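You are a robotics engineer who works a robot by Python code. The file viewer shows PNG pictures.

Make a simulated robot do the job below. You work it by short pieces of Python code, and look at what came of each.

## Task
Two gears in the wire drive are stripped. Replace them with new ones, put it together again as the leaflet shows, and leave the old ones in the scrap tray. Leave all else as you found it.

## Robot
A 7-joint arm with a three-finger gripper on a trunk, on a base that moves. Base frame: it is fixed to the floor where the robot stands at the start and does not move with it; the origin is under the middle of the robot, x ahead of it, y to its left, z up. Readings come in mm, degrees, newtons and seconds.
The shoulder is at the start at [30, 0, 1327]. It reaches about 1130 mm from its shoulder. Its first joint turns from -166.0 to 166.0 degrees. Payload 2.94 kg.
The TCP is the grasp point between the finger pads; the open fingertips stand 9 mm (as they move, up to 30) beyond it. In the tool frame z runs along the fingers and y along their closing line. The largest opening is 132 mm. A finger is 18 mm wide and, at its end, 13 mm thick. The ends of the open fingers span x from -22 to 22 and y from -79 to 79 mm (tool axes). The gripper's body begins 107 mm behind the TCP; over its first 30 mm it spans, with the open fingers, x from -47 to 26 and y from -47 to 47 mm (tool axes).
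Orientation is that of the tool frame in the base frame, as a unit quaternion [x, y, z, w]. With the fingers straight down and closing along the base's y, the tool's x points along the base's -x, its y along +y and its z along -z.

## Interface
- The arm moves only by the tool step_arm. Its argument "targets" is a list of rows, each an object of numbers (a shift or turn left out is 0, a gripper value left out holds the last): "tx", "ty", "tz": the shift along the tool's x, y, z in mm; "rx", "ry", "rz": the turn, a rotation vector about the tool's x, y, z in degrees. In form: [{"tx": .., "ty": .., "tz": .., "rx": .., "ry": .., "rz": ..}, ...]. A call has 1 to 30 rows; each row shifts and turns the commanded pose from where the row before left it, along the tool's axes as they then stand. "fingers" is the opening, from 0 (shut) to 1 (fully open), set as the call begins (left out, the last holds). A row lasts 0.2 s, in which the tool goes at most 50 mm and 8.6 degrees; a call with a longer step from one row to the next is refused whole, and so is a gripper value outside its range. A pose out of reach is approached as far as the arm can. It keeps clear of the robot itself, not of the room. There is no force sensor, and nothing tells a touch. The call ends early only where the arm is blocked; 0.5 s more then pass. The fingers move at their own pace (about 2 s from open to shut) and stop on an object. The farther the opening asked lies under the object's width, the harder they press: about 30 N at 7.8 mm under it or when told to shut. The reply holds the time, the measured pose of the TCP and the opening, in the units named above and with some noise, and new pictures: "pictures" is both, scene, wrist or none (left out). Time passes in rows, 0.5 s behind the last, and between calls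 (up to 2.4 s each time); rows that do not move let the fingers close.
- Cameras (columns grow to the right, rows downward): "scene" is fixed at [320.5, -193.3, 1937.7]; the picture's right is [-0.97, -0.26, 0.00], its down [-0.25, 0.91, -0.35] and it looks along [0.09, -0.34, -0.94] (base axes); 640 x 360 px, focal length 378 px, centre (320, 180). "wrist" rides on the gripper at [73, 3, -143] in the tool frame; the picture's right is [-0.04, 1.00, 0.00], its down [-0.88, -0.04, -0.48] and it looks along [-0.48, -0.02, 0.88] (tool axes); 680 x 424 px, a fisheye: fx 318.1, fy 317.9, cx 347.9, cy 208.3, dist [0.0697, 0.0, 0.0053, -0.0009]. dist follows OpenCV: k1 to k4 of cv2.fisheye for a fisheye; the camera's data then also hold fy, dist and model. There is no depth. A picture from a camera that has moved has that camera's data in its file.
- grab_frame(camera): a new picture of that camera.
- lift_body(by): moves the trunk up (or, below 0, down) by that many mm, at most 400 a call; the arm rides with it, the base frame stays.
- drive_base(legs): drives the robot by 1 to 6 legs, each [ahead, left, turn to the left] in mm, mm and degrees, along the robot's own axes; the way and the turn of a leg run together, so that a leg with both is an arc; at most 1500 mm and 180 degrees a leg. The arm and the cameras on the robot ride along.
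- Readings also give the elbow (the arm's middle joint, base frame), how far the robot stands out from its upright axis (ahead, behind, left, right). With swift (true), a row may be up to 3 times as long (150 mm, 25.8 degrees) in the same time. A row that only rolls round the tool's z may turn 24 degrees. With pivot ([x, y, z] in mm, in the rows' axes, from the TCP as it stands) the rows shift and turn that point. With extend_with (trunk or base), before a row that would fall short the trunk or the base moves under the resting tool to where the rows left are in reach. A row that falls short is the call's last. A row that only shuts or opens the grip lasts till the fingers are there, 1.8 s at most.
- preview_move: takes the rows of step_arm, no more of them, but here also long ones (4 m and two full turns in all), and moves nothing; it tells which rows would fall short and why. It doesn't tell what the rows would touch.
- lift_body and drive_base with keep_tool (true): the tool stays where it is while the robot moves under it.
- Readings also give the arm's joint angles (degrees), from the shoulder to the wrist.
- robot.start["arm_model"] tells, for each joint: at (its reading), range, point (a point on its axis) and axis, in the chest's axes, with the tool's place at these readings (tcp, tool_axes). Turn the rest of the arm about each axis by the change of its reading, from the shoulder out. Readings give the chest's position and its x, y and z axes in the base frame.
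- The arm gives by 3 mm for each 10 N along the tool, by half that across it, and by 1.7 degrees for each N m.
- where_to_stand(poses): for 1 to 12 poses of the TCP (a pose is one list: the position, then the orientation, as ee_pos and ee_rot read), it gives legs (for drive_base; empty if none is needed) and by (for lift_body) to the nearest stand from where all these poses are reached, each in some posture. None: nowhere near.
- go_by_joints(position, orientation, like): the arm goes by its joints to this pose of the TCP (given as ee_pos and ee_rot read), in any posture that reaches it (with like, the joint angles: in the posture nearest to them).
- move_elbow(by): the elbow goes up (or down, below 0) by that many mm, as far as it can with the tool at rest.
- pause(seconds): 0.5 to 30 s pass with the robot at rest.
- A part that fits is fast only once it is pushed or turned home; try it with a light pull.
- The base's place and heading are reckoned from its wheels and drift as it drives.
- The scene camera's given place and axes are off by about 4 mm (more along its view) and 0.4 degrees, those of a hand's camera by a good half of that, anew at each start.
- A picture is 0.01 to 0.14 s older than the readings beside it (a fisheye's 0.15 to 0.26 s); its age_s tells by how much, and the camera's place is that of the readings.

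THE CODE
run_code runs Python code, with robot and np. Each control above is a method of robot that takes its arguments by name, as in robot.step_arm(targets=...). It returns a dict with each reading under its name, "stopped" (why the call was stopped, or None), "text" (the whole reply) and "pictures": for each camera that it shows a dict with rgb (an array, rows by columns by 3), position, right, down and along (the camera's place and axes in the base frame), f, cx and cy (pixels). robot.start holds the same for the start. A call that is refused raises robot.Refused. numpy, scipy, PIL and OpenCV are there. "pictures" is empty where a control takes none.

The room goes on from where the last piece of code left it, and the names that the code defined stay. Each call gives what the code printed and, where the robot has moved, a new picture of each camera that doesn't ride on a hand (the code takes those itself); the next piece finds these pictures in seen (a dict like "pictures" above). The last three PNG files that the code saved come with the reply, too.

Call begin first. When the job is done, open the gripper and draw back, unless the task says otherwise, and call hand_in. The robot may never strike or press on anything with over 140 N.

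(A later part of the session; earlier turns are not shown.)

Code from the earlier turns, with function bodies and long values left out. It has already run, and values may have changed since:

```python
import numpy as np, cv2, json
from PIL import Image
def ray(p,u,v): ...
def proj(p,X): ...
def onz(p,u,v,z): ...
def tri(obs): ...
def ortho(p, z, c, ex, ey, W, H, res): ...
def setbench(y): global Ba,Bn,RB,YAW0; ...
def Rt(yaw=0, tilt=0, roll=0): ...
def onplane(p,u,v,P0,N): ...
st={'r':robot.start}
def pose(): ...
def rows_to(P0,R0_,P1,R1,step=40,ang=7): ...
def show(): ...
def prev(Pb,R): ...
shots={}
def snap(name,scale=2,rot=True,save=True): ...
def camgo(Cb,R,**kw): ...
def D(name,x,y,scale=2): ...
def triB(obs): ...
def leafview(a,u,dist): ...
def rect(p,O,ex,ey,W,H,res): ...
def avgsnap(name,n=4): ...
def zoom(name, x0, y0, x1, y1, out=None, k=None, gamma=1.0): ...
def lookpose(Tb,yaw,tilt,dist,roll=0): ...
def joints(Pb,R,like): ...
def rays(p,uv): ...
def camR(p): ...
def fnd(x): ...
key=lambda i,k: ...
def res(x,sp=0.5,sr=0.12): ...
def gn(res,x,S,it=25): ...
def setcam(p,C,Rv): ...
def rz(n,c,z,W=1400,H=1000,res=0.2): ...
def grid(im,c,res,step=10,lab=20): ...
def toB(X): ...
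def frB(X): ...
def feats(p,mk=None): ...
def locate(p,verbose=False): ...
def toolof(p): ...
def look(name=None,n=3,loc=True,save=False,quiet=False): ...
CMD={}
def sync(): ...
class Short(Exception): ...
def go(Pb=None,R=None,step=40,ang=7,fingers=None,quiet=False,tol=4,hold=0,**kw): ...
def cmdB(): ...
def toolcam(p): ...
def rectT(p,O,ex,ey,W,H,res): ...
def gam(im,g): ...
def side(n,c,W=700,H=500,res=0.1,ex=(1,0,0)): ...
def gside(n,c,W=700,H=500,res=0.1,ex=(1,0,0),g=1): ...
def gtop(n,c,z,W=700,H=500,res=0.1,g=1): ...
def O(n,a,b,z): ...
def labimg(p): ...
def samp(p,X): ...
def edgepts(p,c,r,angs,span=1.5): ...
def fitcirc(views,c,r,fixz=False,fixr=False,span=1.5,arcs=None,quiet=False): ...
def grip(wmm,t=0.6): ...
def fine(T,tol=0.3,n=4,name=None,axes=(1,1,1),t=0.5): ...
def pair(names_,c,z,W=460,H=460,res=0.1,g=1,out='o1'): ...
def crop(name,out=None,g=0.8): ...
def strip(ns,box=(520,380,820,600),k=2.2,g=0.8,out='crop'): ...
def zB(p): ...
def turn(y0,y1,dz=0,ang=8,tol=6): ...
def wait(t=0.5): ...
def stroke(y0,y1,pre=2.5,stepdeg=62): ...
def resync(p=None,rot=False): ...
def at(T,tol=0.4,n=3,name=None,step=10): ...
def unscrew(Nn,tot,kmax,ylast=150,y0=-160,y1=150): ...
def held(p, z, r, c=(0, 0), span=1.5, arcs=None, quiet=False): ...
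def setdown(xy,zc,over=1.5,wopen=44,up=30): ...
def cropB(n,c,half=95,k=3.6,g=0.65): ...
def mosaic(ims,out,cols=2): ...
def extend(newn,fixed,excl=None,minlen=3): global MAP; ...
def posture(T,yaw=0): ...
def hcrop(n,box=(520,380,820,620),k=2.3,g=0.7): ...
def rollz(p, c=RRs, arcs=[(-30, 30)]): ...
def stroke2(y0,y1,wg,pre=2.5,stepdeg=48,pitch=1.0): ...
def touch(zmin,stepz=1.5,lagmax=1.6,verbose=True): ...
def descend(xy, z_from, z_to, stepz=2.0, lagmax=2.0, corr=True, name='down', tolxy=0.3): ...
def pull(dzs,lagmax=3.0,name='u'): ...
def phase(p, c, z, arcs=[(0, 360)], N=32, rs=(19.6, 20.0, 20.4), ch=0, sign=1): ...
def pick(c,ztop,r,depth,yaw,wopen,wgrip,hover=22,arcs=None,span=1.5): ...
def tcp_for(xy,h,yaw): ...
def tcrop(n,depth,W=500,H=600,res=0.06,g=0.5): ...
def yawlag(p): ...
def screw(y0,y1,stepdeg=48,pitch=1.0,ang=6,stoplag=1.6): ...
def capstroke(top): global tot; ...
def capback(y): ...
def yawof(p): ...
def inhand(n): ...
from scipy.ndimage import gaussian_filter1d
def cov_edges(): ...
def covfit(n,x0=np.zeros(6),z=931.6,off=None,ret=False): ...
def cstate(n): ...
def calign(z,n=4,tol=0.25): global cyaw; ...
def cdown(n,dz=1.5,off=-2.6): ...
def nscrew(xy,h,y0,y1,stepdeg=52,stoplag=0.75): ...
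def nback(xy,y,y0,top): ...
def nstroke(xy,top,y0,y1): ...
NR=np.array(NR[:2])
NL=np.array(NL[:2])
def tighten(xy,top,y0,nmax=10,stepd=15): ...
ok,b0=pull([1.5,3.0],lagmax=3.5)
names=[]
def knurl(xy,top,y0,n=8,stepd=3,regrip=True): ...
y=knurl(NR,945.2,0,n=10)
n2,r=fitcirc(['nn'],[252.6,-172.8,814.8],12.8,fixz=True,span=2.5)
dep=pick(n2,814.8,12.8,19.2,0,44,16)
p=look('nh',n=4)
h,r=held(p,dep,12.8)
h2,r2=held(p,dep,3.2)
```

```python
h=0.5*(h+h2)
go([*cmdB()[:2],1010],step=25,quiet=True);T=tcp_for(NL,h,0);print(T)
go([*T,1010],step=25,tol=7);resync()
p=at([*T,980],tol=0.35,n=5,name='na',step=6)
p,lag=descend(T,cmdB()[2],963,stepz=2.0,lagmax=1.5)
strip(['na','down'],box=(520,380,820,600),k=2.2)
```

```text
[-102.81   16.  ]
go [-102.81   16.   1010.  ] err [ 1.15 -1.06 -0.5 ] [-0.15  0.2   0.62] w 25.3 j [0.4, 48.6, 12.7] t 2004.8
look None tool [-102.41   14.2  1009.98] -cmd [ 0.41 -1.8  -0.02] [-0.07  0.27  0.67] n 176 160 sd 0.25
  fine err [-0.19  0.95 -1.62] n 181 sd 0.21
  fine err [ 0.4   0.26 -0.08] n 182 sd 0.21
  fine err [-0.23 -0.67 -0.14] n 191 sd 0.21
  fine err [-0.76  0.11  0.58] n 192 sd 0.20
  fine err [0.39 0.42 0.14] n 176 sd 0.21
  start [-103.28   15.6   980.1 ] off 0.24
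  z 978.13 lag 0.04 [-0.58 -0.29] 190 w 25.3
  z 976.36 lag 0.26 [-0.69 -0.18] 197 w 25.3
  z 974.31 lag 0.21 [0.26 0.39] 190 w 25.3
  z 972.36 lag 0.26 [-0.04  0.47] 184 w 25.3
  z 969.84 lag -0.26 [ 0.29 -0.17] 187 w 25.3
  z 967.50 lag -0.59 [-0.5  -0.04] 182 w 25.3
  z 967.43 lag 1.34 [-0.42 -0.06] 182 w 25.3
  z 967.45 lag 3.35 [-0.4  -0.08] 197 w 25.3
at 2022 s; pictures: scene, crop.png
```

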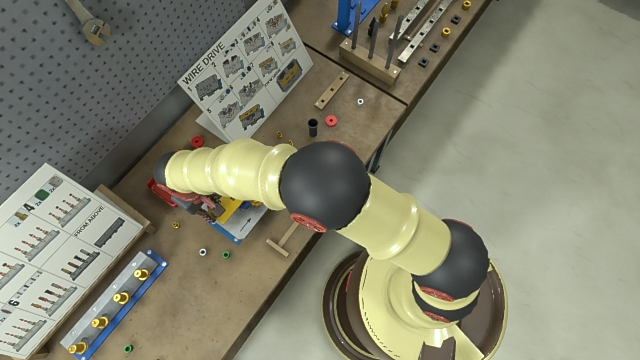

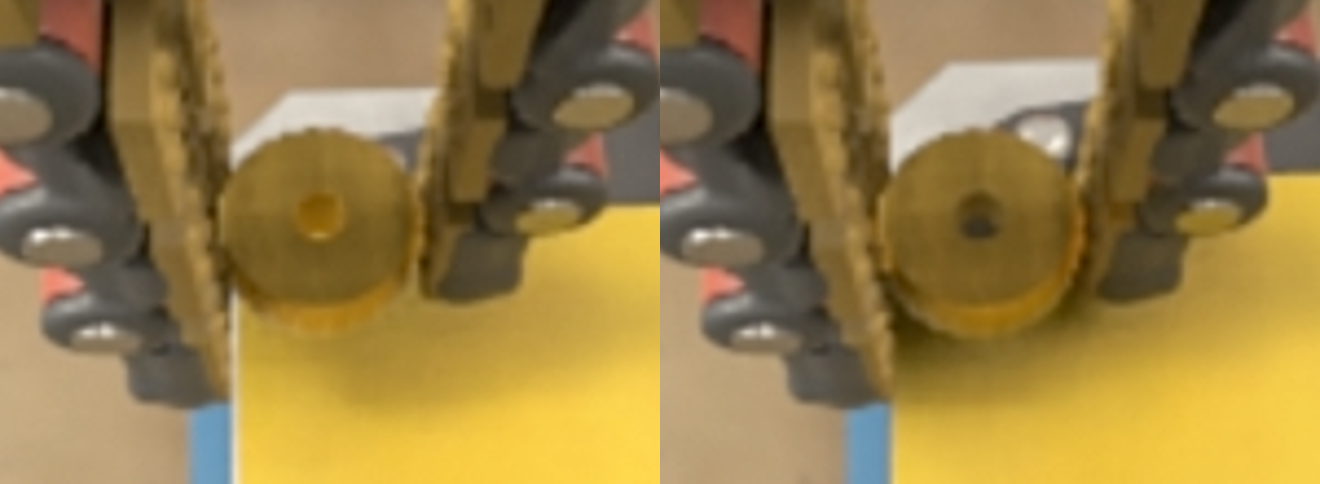

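```python
go(cmdB()+[0,0,1.8],step=1.5,quiet=True,tol=8);wait()
y=nscrew(NL,h,0,-145,stoplag=1.3);ntot=-y
c=nback(NL,y,165,948.1);top=c[2]
def nstroke(xy,top,y0,y1):
    at([*xy,top+19.2],tol=0.45,step=4)
    w=grip(16);assert 24<w<27.5
    p=look('g',n=2,quiet=True);CMD['P']=p['tool'][0].copy()
    c=cmdB();c[:2]=0.5*(c[:2]+xy);c[2]-=0.8;go(c,step=1.5,quiet=True);wait()
    return nscrew(xy,(0,0),y0,y1,stoplag=1.3)
for i in range(2):
    y=nstroke(NL,top,165,-145);ntot+=165-y;print('ntot',ntot)
    if y>-145: print('tight?');break
    c=nback(NL,y,165,top-0.86);top=c[2]
```

```text
yaw -48 dz -0.02 [-103.25   15.84  967.46] push 1.9 yawlag 0.88 w 25.3 53
  yaw -97 dz -0.31 [-103.49   15.85  967.16] push 1.8 yawlag 0.50 w 25.3 28
  yaw -145 dz -0.57 [-103.49   15.75  966.9 ] push 1.6 yawlag 0.46 w 25.3 81
grip 40 -> 39.5
look None tool [-102.81   16.51  965.31] -cmd [0.06 1.02 0.05] [0.01 0.19 0.45] n 101 76 sd 0.39
circle [-103.35   15.93  947.95] r 3.13 med 0.20 218
  fine err [-0.37  1.01 -1.02] n 30 sd 0.52
  fine err [-0.38 -0.61 -0.34] n 30 sd 0.48
  fine err [ 0.73 -0.45  0.37] n 34 sd 0.47
grip 16 -> 25.9
  yaw 113 dz -0.21 [-103.79   16.27  966.29] push 0.8 yawlag 0.74 w 25.9 35
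  yaw 62 dz -0.20 [-103.68   16.4   966.3 ] push 0.9 yawlag 0.74 w 25.9 50
  yaw 10 dz -0.43 [-103.36   16.22  966.06] push 0.8 yawlag 0.51 w 25.9 221
  yaw -42 dz -0.33 [-103.39   15.98  966.16] push 1.1 yawlag 0.79 w 25.9 64
  yaw -93 dz -0.74 [-103.29   15.98  965.76] push 0.8 yawlag 0.66 w 25.9 26
  yaw -145 dz -1.05 [-103.51   15.86  965.45] push 0.6 yawlag 0.68 w 25.9 73
ntot 455
grip 40 -> 39.7
look None tool [-103.62   16.09  964.93] -cmd [-0.02 -0.03  0.14] [-0.34 -0.06  0.68] n 102 74 sd 0.40
circle [-103.29   15.94  947.15] r 3.11 med 0.11 213
  fine err [ 0.26  0.32 -1.43] n 31 sd 0.49
  fine err [-0.28 -0.14  0.13] n 29 sd 0.49
grip 16 -> 25.5
  yaw 113 dz -0.49 [-102.9    16.41  965.98] push 0.5 yawlag 0.60 w 25.5 30
  yaw 62 dz -0.56 [-103.17   16.    965.9 ] push 0.6 yawlag 0.50 w 25.5 52
  yaw 10 dz -0.85 [-103.46   15.53  965.62] push 0.4 yawlag 0.64 w 25.5 236
  yaw -42 dz -0.78 [-103.88   15.47  965.68] push 0.6 yawlag 0.79 w 25.5 61
  yaw -93 dz -0.88 [-104.42   17.05  965.59] push 0.7 yawlag 0.74 w 25.5 22
  yaw -145 dz -1.43 [-103.53   16.3   965.04] push 0.3 yawlag 0.90 w 25.5 82
ntot 765
grip 40 -> 39.5
look None tool [-103.75   16.51  964.51] -cmd [-0.45  0.2  -0.24] [-0.11 -0.05  0.89] n 107 77 sd 0.39
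circle [-103.27   16.13  946.63] r 3.13 med 0.10 211
at 2112 s; pictures: scene
```

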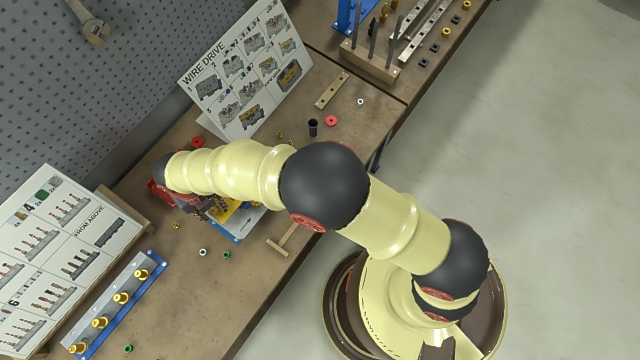

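```python
y=nstroke(NL,top-0.2,165,-145);ntot+=165-y;print('ntot',ntot)
c=nback(NL,y,165,945.6);top=c[2]
y=nstroke(NL,max(top,945.3),165,20);ntot+=165-y;print('ntot',ntot)
y=knurl(NL,945.2,y,n=10,regrip=False)
```

```text
fine err [ 0.25  0.19 -0.31] n 33 sd 0.42
grip 16 -> 25.5
  yaw 113 dz -0.29 [-104.11   16.56  965.22] push 0.7 yawlag 0.85 w 25.5 36
  yaw 62 dz -0.55 [-103.71   16.51  964.97] push 0.6 yawlag 0.78 w 25.5 55
  yaw 10 dz -0.75 [-103.19   16.2   964.77] push 0.5 yawlag 0.88 w 25.5 221
  yaw -42 dz -0.69 [-103.22   15.77  964.83] push 0.7 yawlag 0.73 w 25.5 59
  yaw -93 dz -1.17 [-103.16   16.09  964.35] push 0.4 yawlag 0.73 w 25.5 19
  yaw -145 dz -1.21 [-103.56   15.68  964.31] push 0.5 yawlag 0.99 w 25.5 87
ntot 1075
grip 40 -> 39.6
look None tool [-103.81   15.66  964.66] -cmd [-0.36 -0.34  0.83] [0.   0.02 0.49] n 127 89 sd 0.40
circle [-103.28   16.06  945.1 ] r 3.25 med 0.11 196
  fine err [-0.79  0.06 -0.75] n 26 sd 0.51
  fine err [-0.77  0.21 -0.1 ] n 26 sd 0.47
  fine err [ 0.78 -0.18  0.54] n 28 sd 0.45
grip 16 -> 25.6
  yaw 117 dz -0.44 [-103.27   16.18  963.9 ] push 0.6 yawlag 0.90 w 25.6 54
  yaw 68 dz -0.34 [-103.52   16.06  964.  ] push 0.9 yawlag 1.12 w 25.6 53
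  yaw 20 dz -0.81 [-103.37   16.54  963.53] push 0.5 yawlag 1.08 w 25.6 208
ntot 1220
20 yawlag 1.01 z 963.53 | 17 yawlag 1.04 z 963.47 | 14 yawlag 0.94 z 963.43 | 11 yawlag 1.28 z 963.36 | 8 yawlag 1.14 z 963.33 | 5 yawlag 1.19 z 963.30 | 2 yawlag 1.09 z 963.27 | -1 yawlag 1.34 z 963.26 | -4 yawlag 1.01 z 963.22 | -7 yawlag 1.36 z 963.27 | -10 yawlag 1.38 z 963.26 |
at 2170 s; pictures: scene, knurl.png
```

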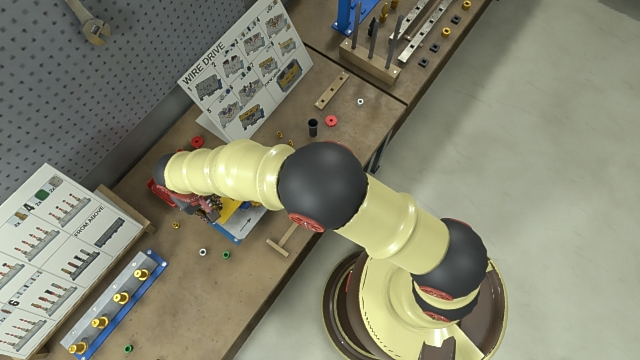

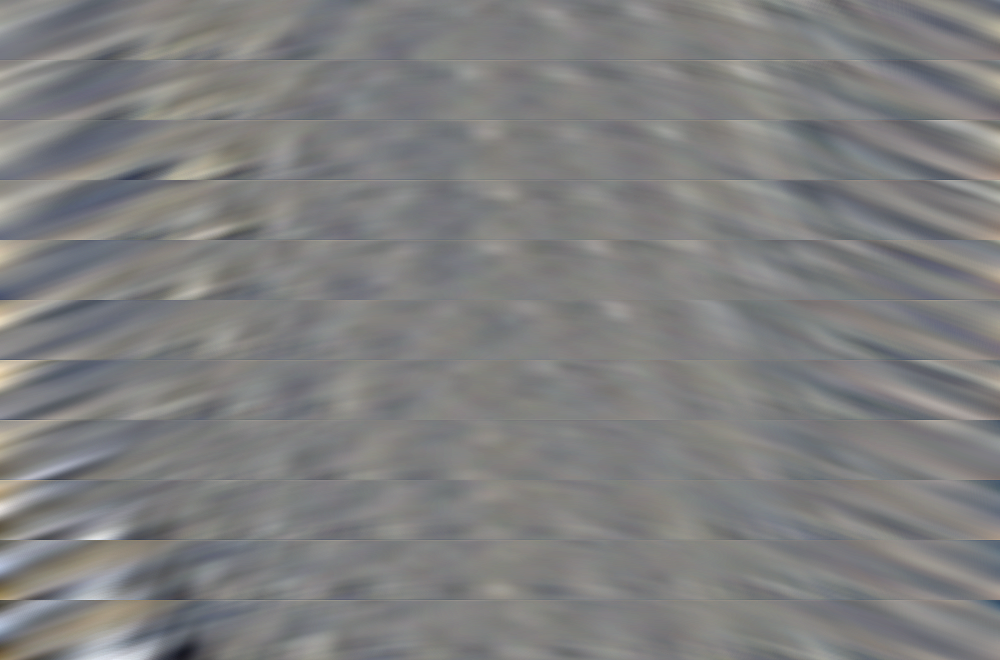

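```python
def kphase(p,top):
    dep=zB(p)-top;hh,_=held(p,dep,3.2,quiet=True);out=[]
    for a0,a1 in ((-45,45),(135,225)):
        th=np.radians(np.arange(a0,a1,0.25))[None,:];rr=np.linspace(12.2,13.4,7)[:,None]
        X=np.stack([hh[0]+rr*np.cos(th),hh[1]-rr*np.sin(th),dep+0*rr*th],-1)
        m=proj(toolcam(p),X).astype(np.float32);v=cv2.remap(p['rgb'].astype(np.float32),m[...,0],m[...,1],cv2.INTER_CUBIC).mean((0,2))
        v=v-gaussian_filter1d(v,40);w=np.hanning(len(v));z=(v*w*np.exp(24j*th[0])).sum()/w.sum()
        out+= [np.degrees(np.angle(z))/24%15,abs(z)]
    return np.round(out,1)
for i in range(9):
    turn(y,y-3,ang=3);y-=3;wait();p=look('kn',n=6,quiet=True);print(y,'yawlag %.2f'%yawlag(p),'z %.2f'%zB(p),kphase(p,945.2))
strip(['kn'],box=(560,400,780,580),k=4)
```

```text
-13 yawlag 0.93 z 963.20 [ 5.1  0.5 14.6  7.2]
-16 yawlag 1.30 z 963.26 [6.9 0.6 4.9 5.1]
-19 yawlag 1.25 z 963.32 [ 8.9  0.6 11.4  4. ]
-22 yawlag 1.24 z 963.33 [12.7  1.   3.7  8.9]
-25 yawlag 1.08 z 963.31 [14.8  1.2  9.8  6. ]
-28 yawlag 1.36 z 963.27 [ 0.3  1.2 14.8  4. ]
-31 yawlag 1.04 z 963.20 [3.2 1.  6.4 2.9]
-34 yawlag 1.21 z 963.20 [3.4 2.1 9.9 0.5]
-37 yawlag 1.11 z 963.23 [10.2  1.1  7.2  0.3]
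at 2180 s; pictures: scene, crop.png
```

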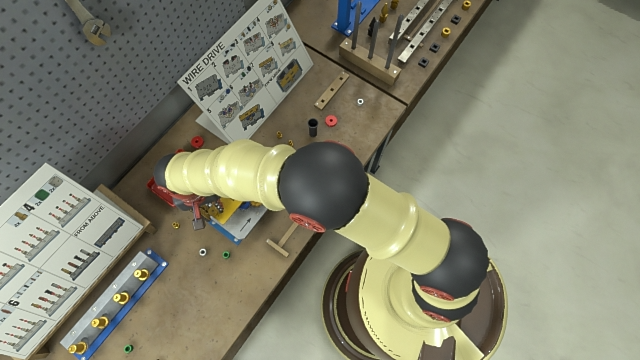

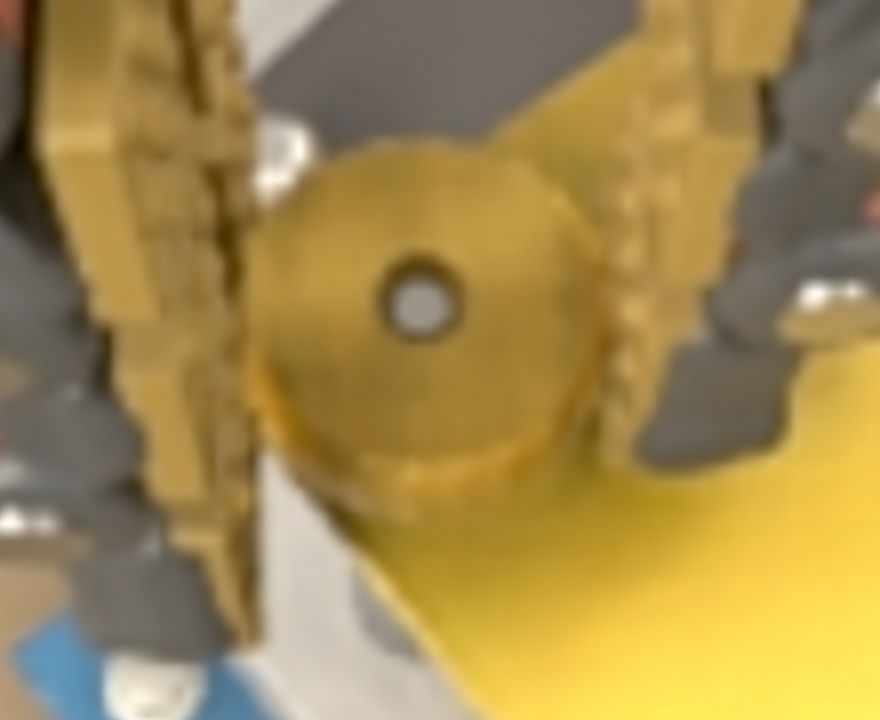

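```python
turn(y,y+0.7,ang=2);y+=0.7;resync()
ok,b0=pull([1.5,3.0],lagmax=3.5)
go(b0,step=1.5,quiet=True,tol=6);wait()
grip(44);resync();go([*NL,968],step=3,quiet=True)
names=[]
for i,yy in enumerate([-140,-60,90,0]):
    turn(y,yy);y=yy;wait();p=look('m%d'%i,n=3,quiet=True);names.append('m%d'%i)
fitcirc(names,[*NL,945.3],3.2,span=1.2)
go(cmdB()+[0,0,45],step=10,quiet=True);grip(132)
print([(k,np.round(toB(v['position']),0).tolist()) for k,v in shots.items() if k[0] in 'cde' and len(k)==2])
go([0,-70,1030],Rt(0),step=20);wait();look('F0',n=4,save=True);covfit('F0')
go([0,-70,975],Rt(0,-14),step=15);wait();look('F1',n=4,save=True)
```

```text
look None tool [-103.8    15.32  963.37] -cmd [-0.61 -0.78  0.38] [-0.14 -0.09  0.65] n 94 63 sd 0.31
look u0 tool [-103.79   15.32  963.3 ] -cmd [ 0.   -0.   -0.07] [-0.13 -0.11  0.65] n 97 68 sd 0.30
  moved [-0.04  0.11 -0.09] lag 1.6 25.4
  moved [0.04 0.   0.  ] lag 3.0 25.4
grip 44 -> 43.7
look None tool [-105.39   16.03  963.08] -cmd [-1.59  0.7  -0.21] [-0.17 -0.15  0.81] n 99 69 sd 0.28
circle [-103.54   16.17  945.26] r 3.26 med 0.10 272
grip 132 -> 131.7
[('d0', [21.0, -96.0, 1144.0]), ('d1', [22.0, -181.0, 1061.0]), ('c0', [-1.0, -159.0, 1163.0]), ('c1', [-2.0, -11.0, 1184.0]), ('c2', [70.0, -83.0, 1178.0]), ('c3', [160.0, -13.0, 1164.0]), ('c4', [5.0, -14.0, 1182.0]), ('c5', [78.0, 57.0, 1177.0]), ('c6', [193.0, -122.0, 1155.0]), ('c7', [-5.0, -264.0, 1150.0]), ('c8', [-25.0, -225.0, 1159.0]), ('c9', [-89.0, -153.0, 1158.0]), ('e8', [-72.0, -72.0, 1176.0]), ('e9', [-150.0, -0.0, 1164.0]), ('cw', [-74.0, 5.0, 1096.0]), ('cs', [-4.0, -92.0, 1152.0])]
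go [  -0.  -70. 1030.] err [3.28 1.59 0.3 ] [-0.29  0.3   0.28] w 131.7 j [0.4, 45.5, 3.1] t 2207.6
look F0 tool [   2.04  -69.46 1030.13] -cmd [2.04 0.54 0.13] [-0.28  0.2   0.47] n 291 259 sd 0.21
F0 cover [ 0.01 -0.26  0.76  0.44  0.82 -0.15] med 0.21 185
go [ -0. -70. 975.] err [ 1.83  2.86 -2.4 ] [-0.18  0.23  0.31] w 131.7 j [1.2, 55.9, 2.4] t 2210.0
look F1 tool [  0.64 -67.59 974.85] -cmd [ 0.64  2.41 -0.15] [-0.25  0.19  0.37] n 193 180 sd 0.20
at 2211 s; pictures: scene, F0.png, F1.png
```

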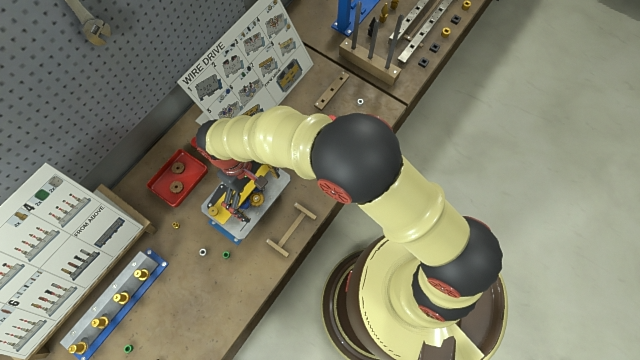

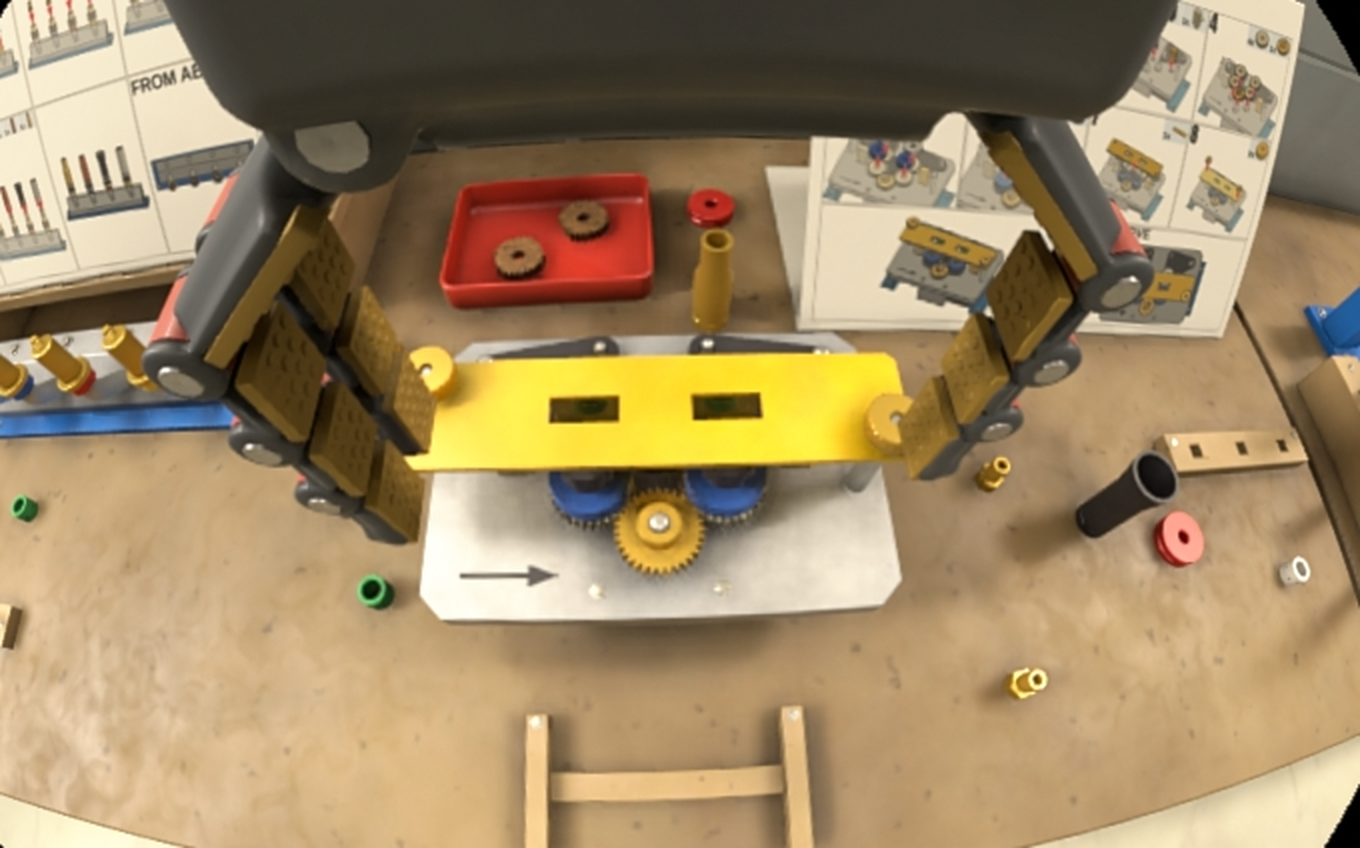

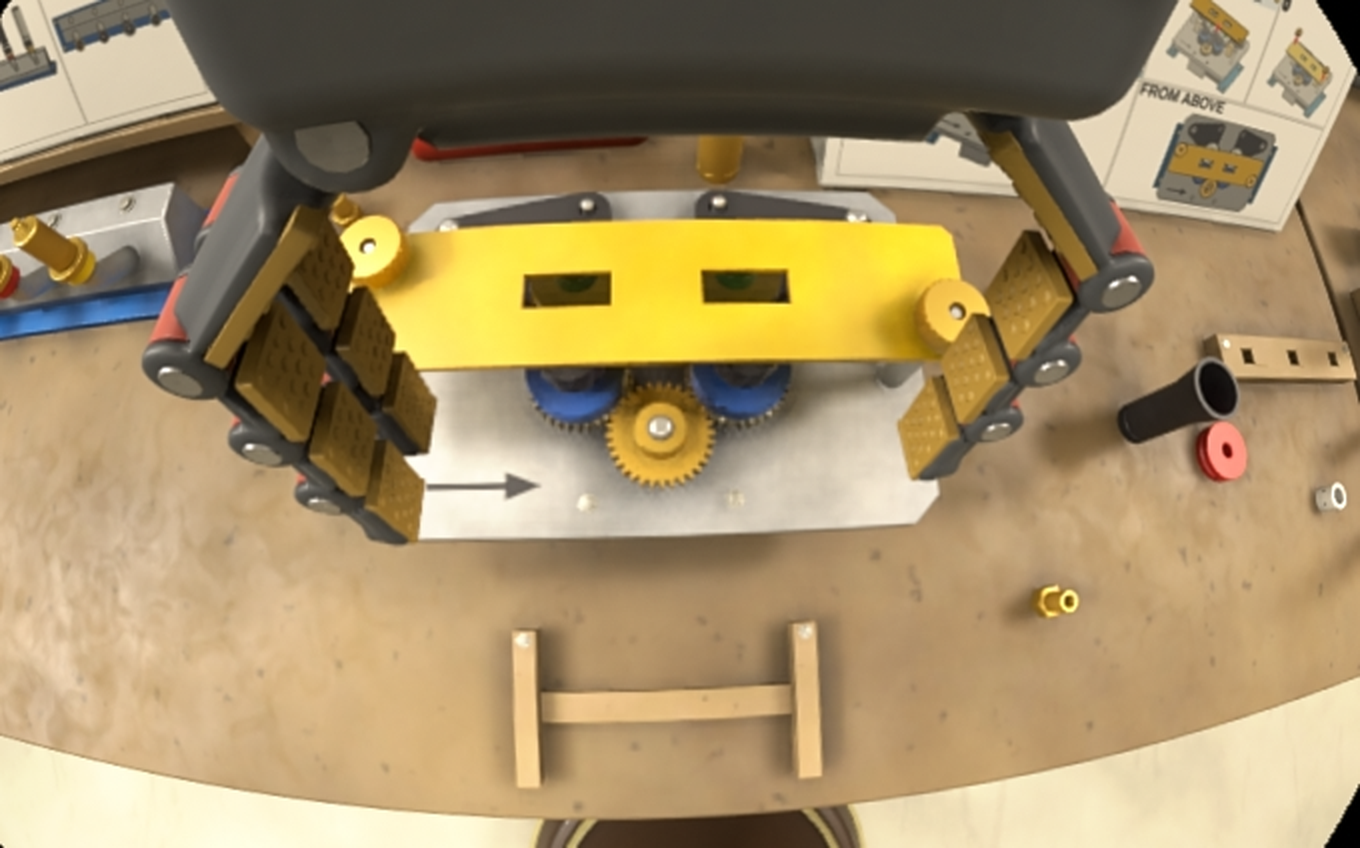

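```python
go([0,-70,1040],Rt(0),step=15)
go([0,-90,1150],Rt(0),step=25);wait();look('F2',n=4,save=True)
go([150,-230,1170],Rt(0),step=25);wait()
sc=np.mean([robot.grab_frame(camera='scene')['pictures']['scene']['rgb'].astype(np.float32) for i in range(4)],0).astype(np.uint8)
s0=robot.start['pictures']['scene']['rgb']
box=(0,0,500,360)
Image.fromarray(np.vstack([np.array(Image.fromarray(x).crop(box).resize((1250,900),Image.LANCZOS)) for x in (s0,sc)])).save('cmp.png')
```

```text
go [  -0.  -70. 1040.] err [ 1.52  1.99 -0.7 ] [0.   0.   0.28] w 131.7 j [0.2, 46.6, 3.6] t 2212.0
go [  -0.  -90. 1150.] err [ 2.08  1.76 -0.6 ] [-0.25  0.07  0.51] w 131.7 j [0.1, 59.8, 3.6] t 2214.1
look F2 tool [   1.57  -88.95 1150.08] -cmd [1.57 1.05 0.08] [-0.19  0.09  0.39] n 278 237 sd 0.38
go [ 150. -230. 1170.] err [ 4.24  1.73 -0.7 ] [-0.27  0.18  0.39] w 131.7 j [0.2, 61.7, -20.7] t 2217.0
at 2217 s; pictures: scene, F2.png, cmp.png
```

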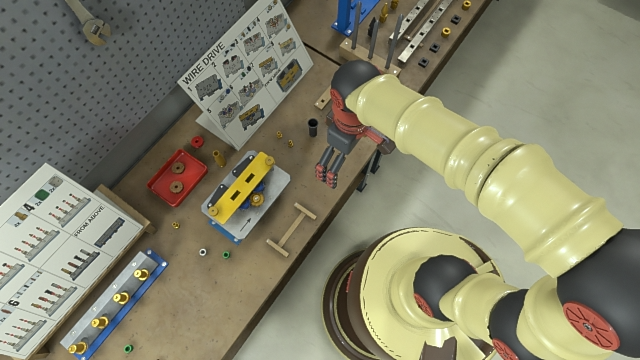

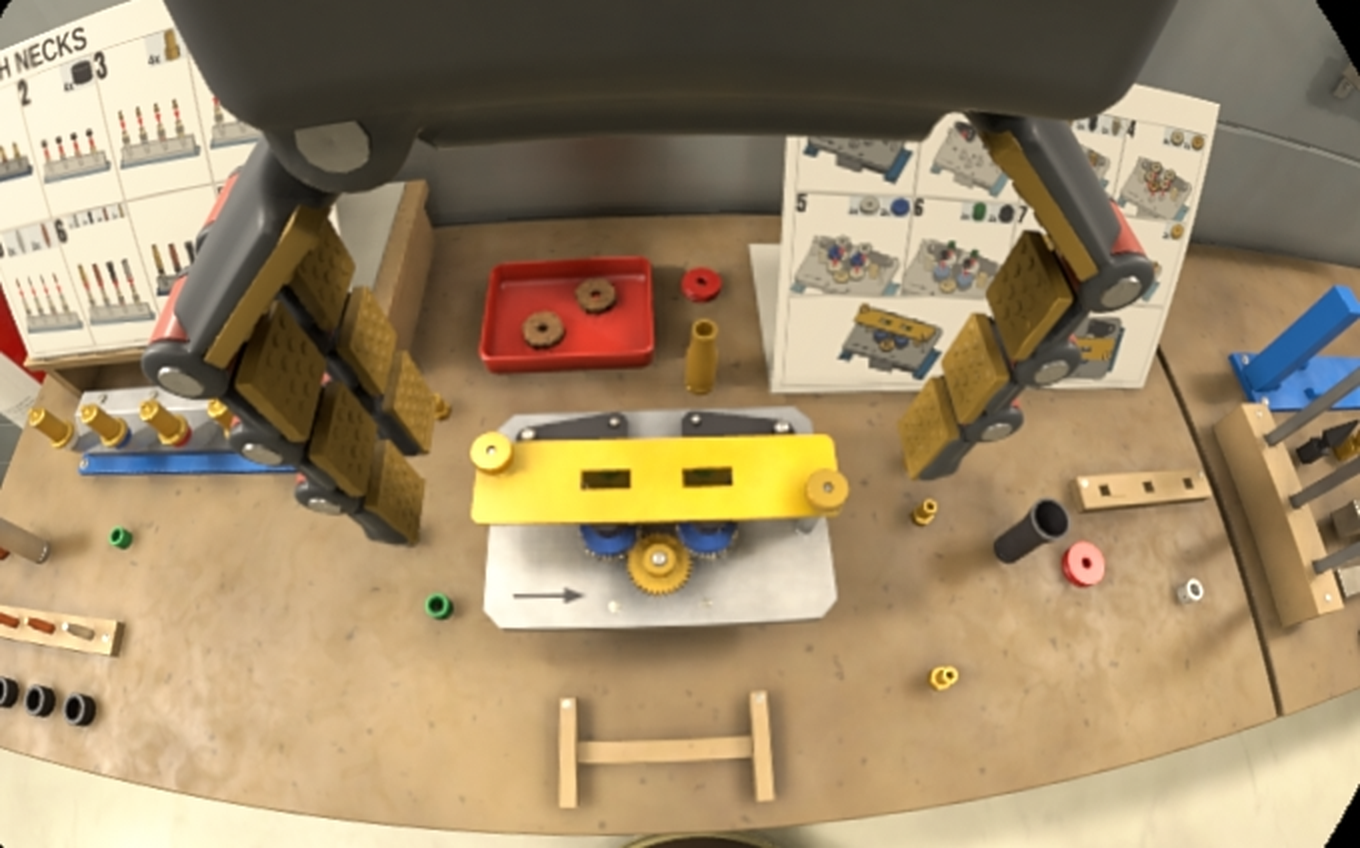

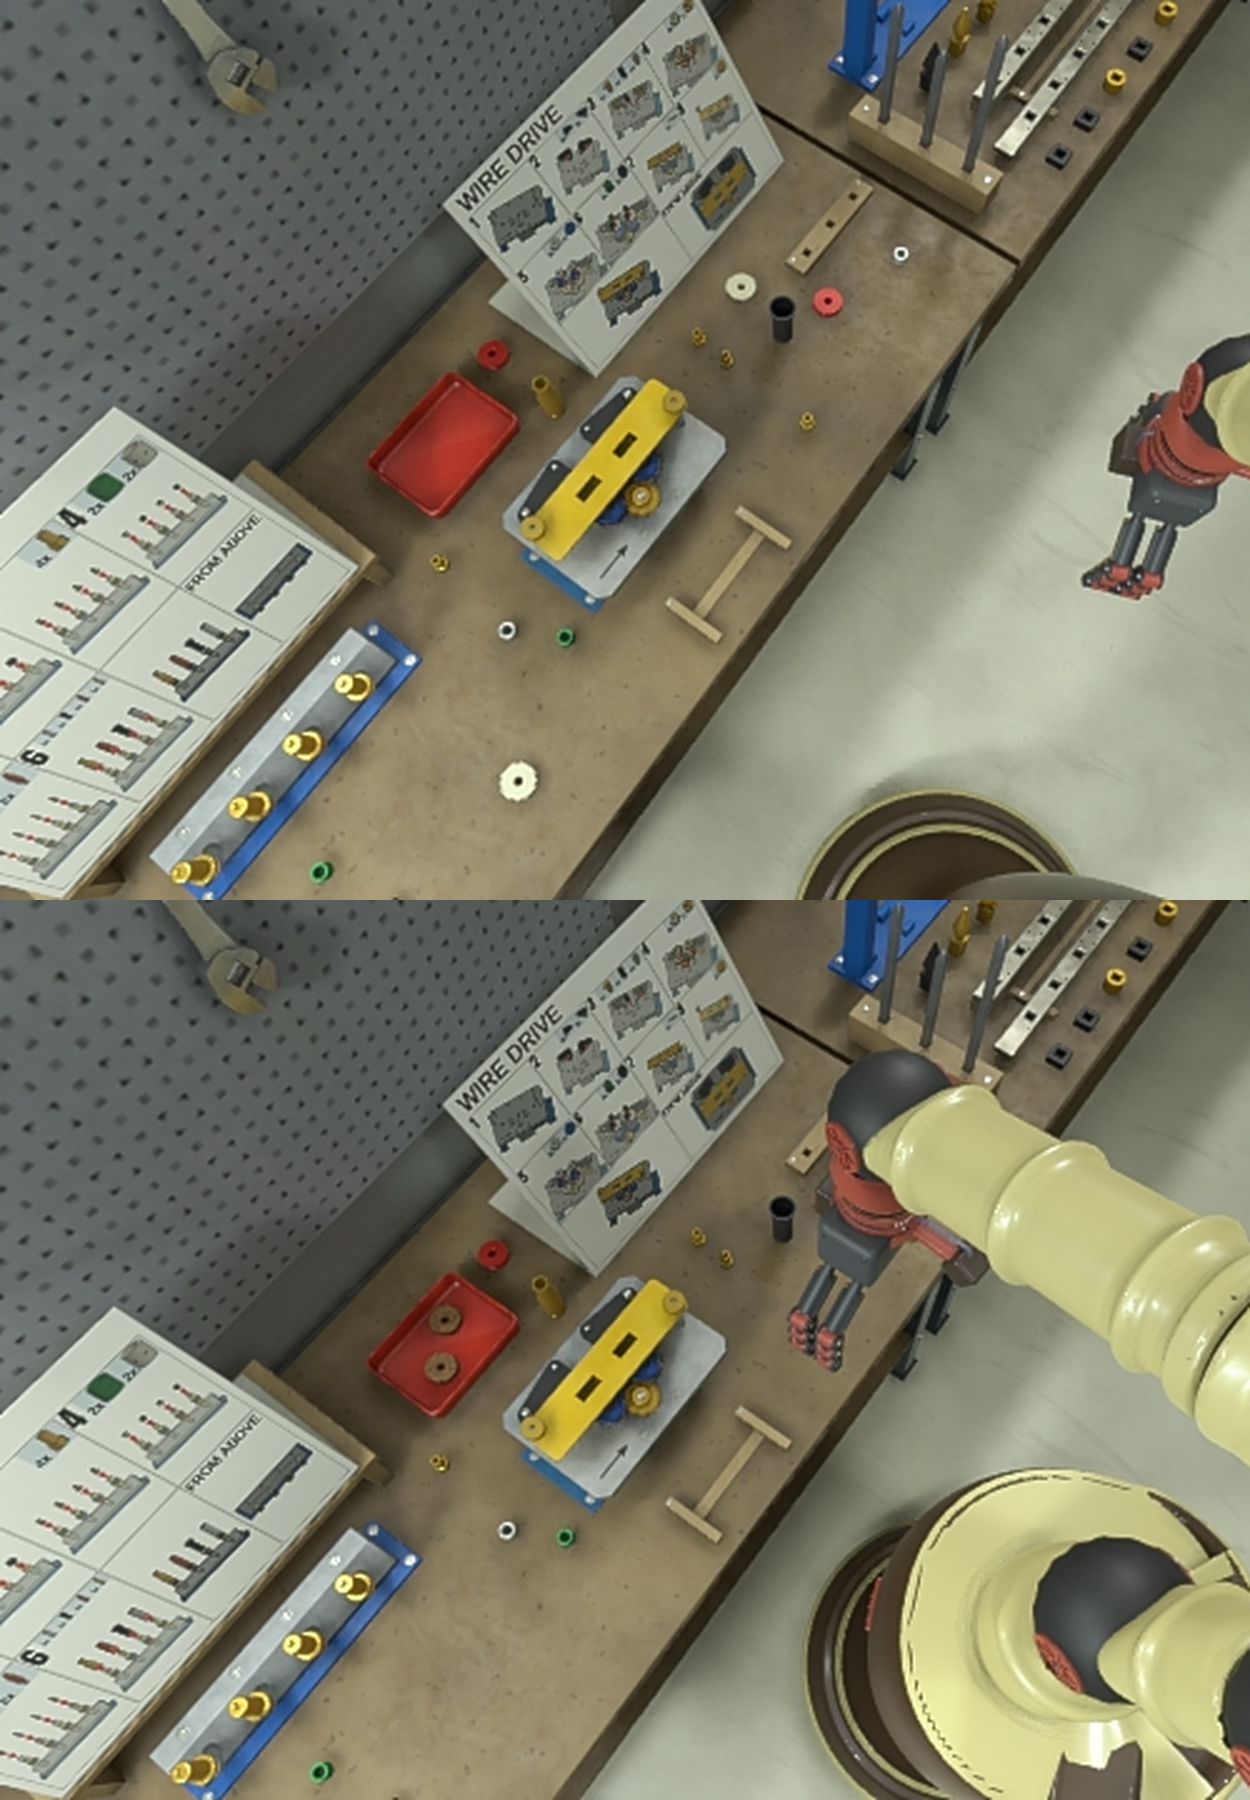

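Request:
hand_in()

```text
Handed in.
```

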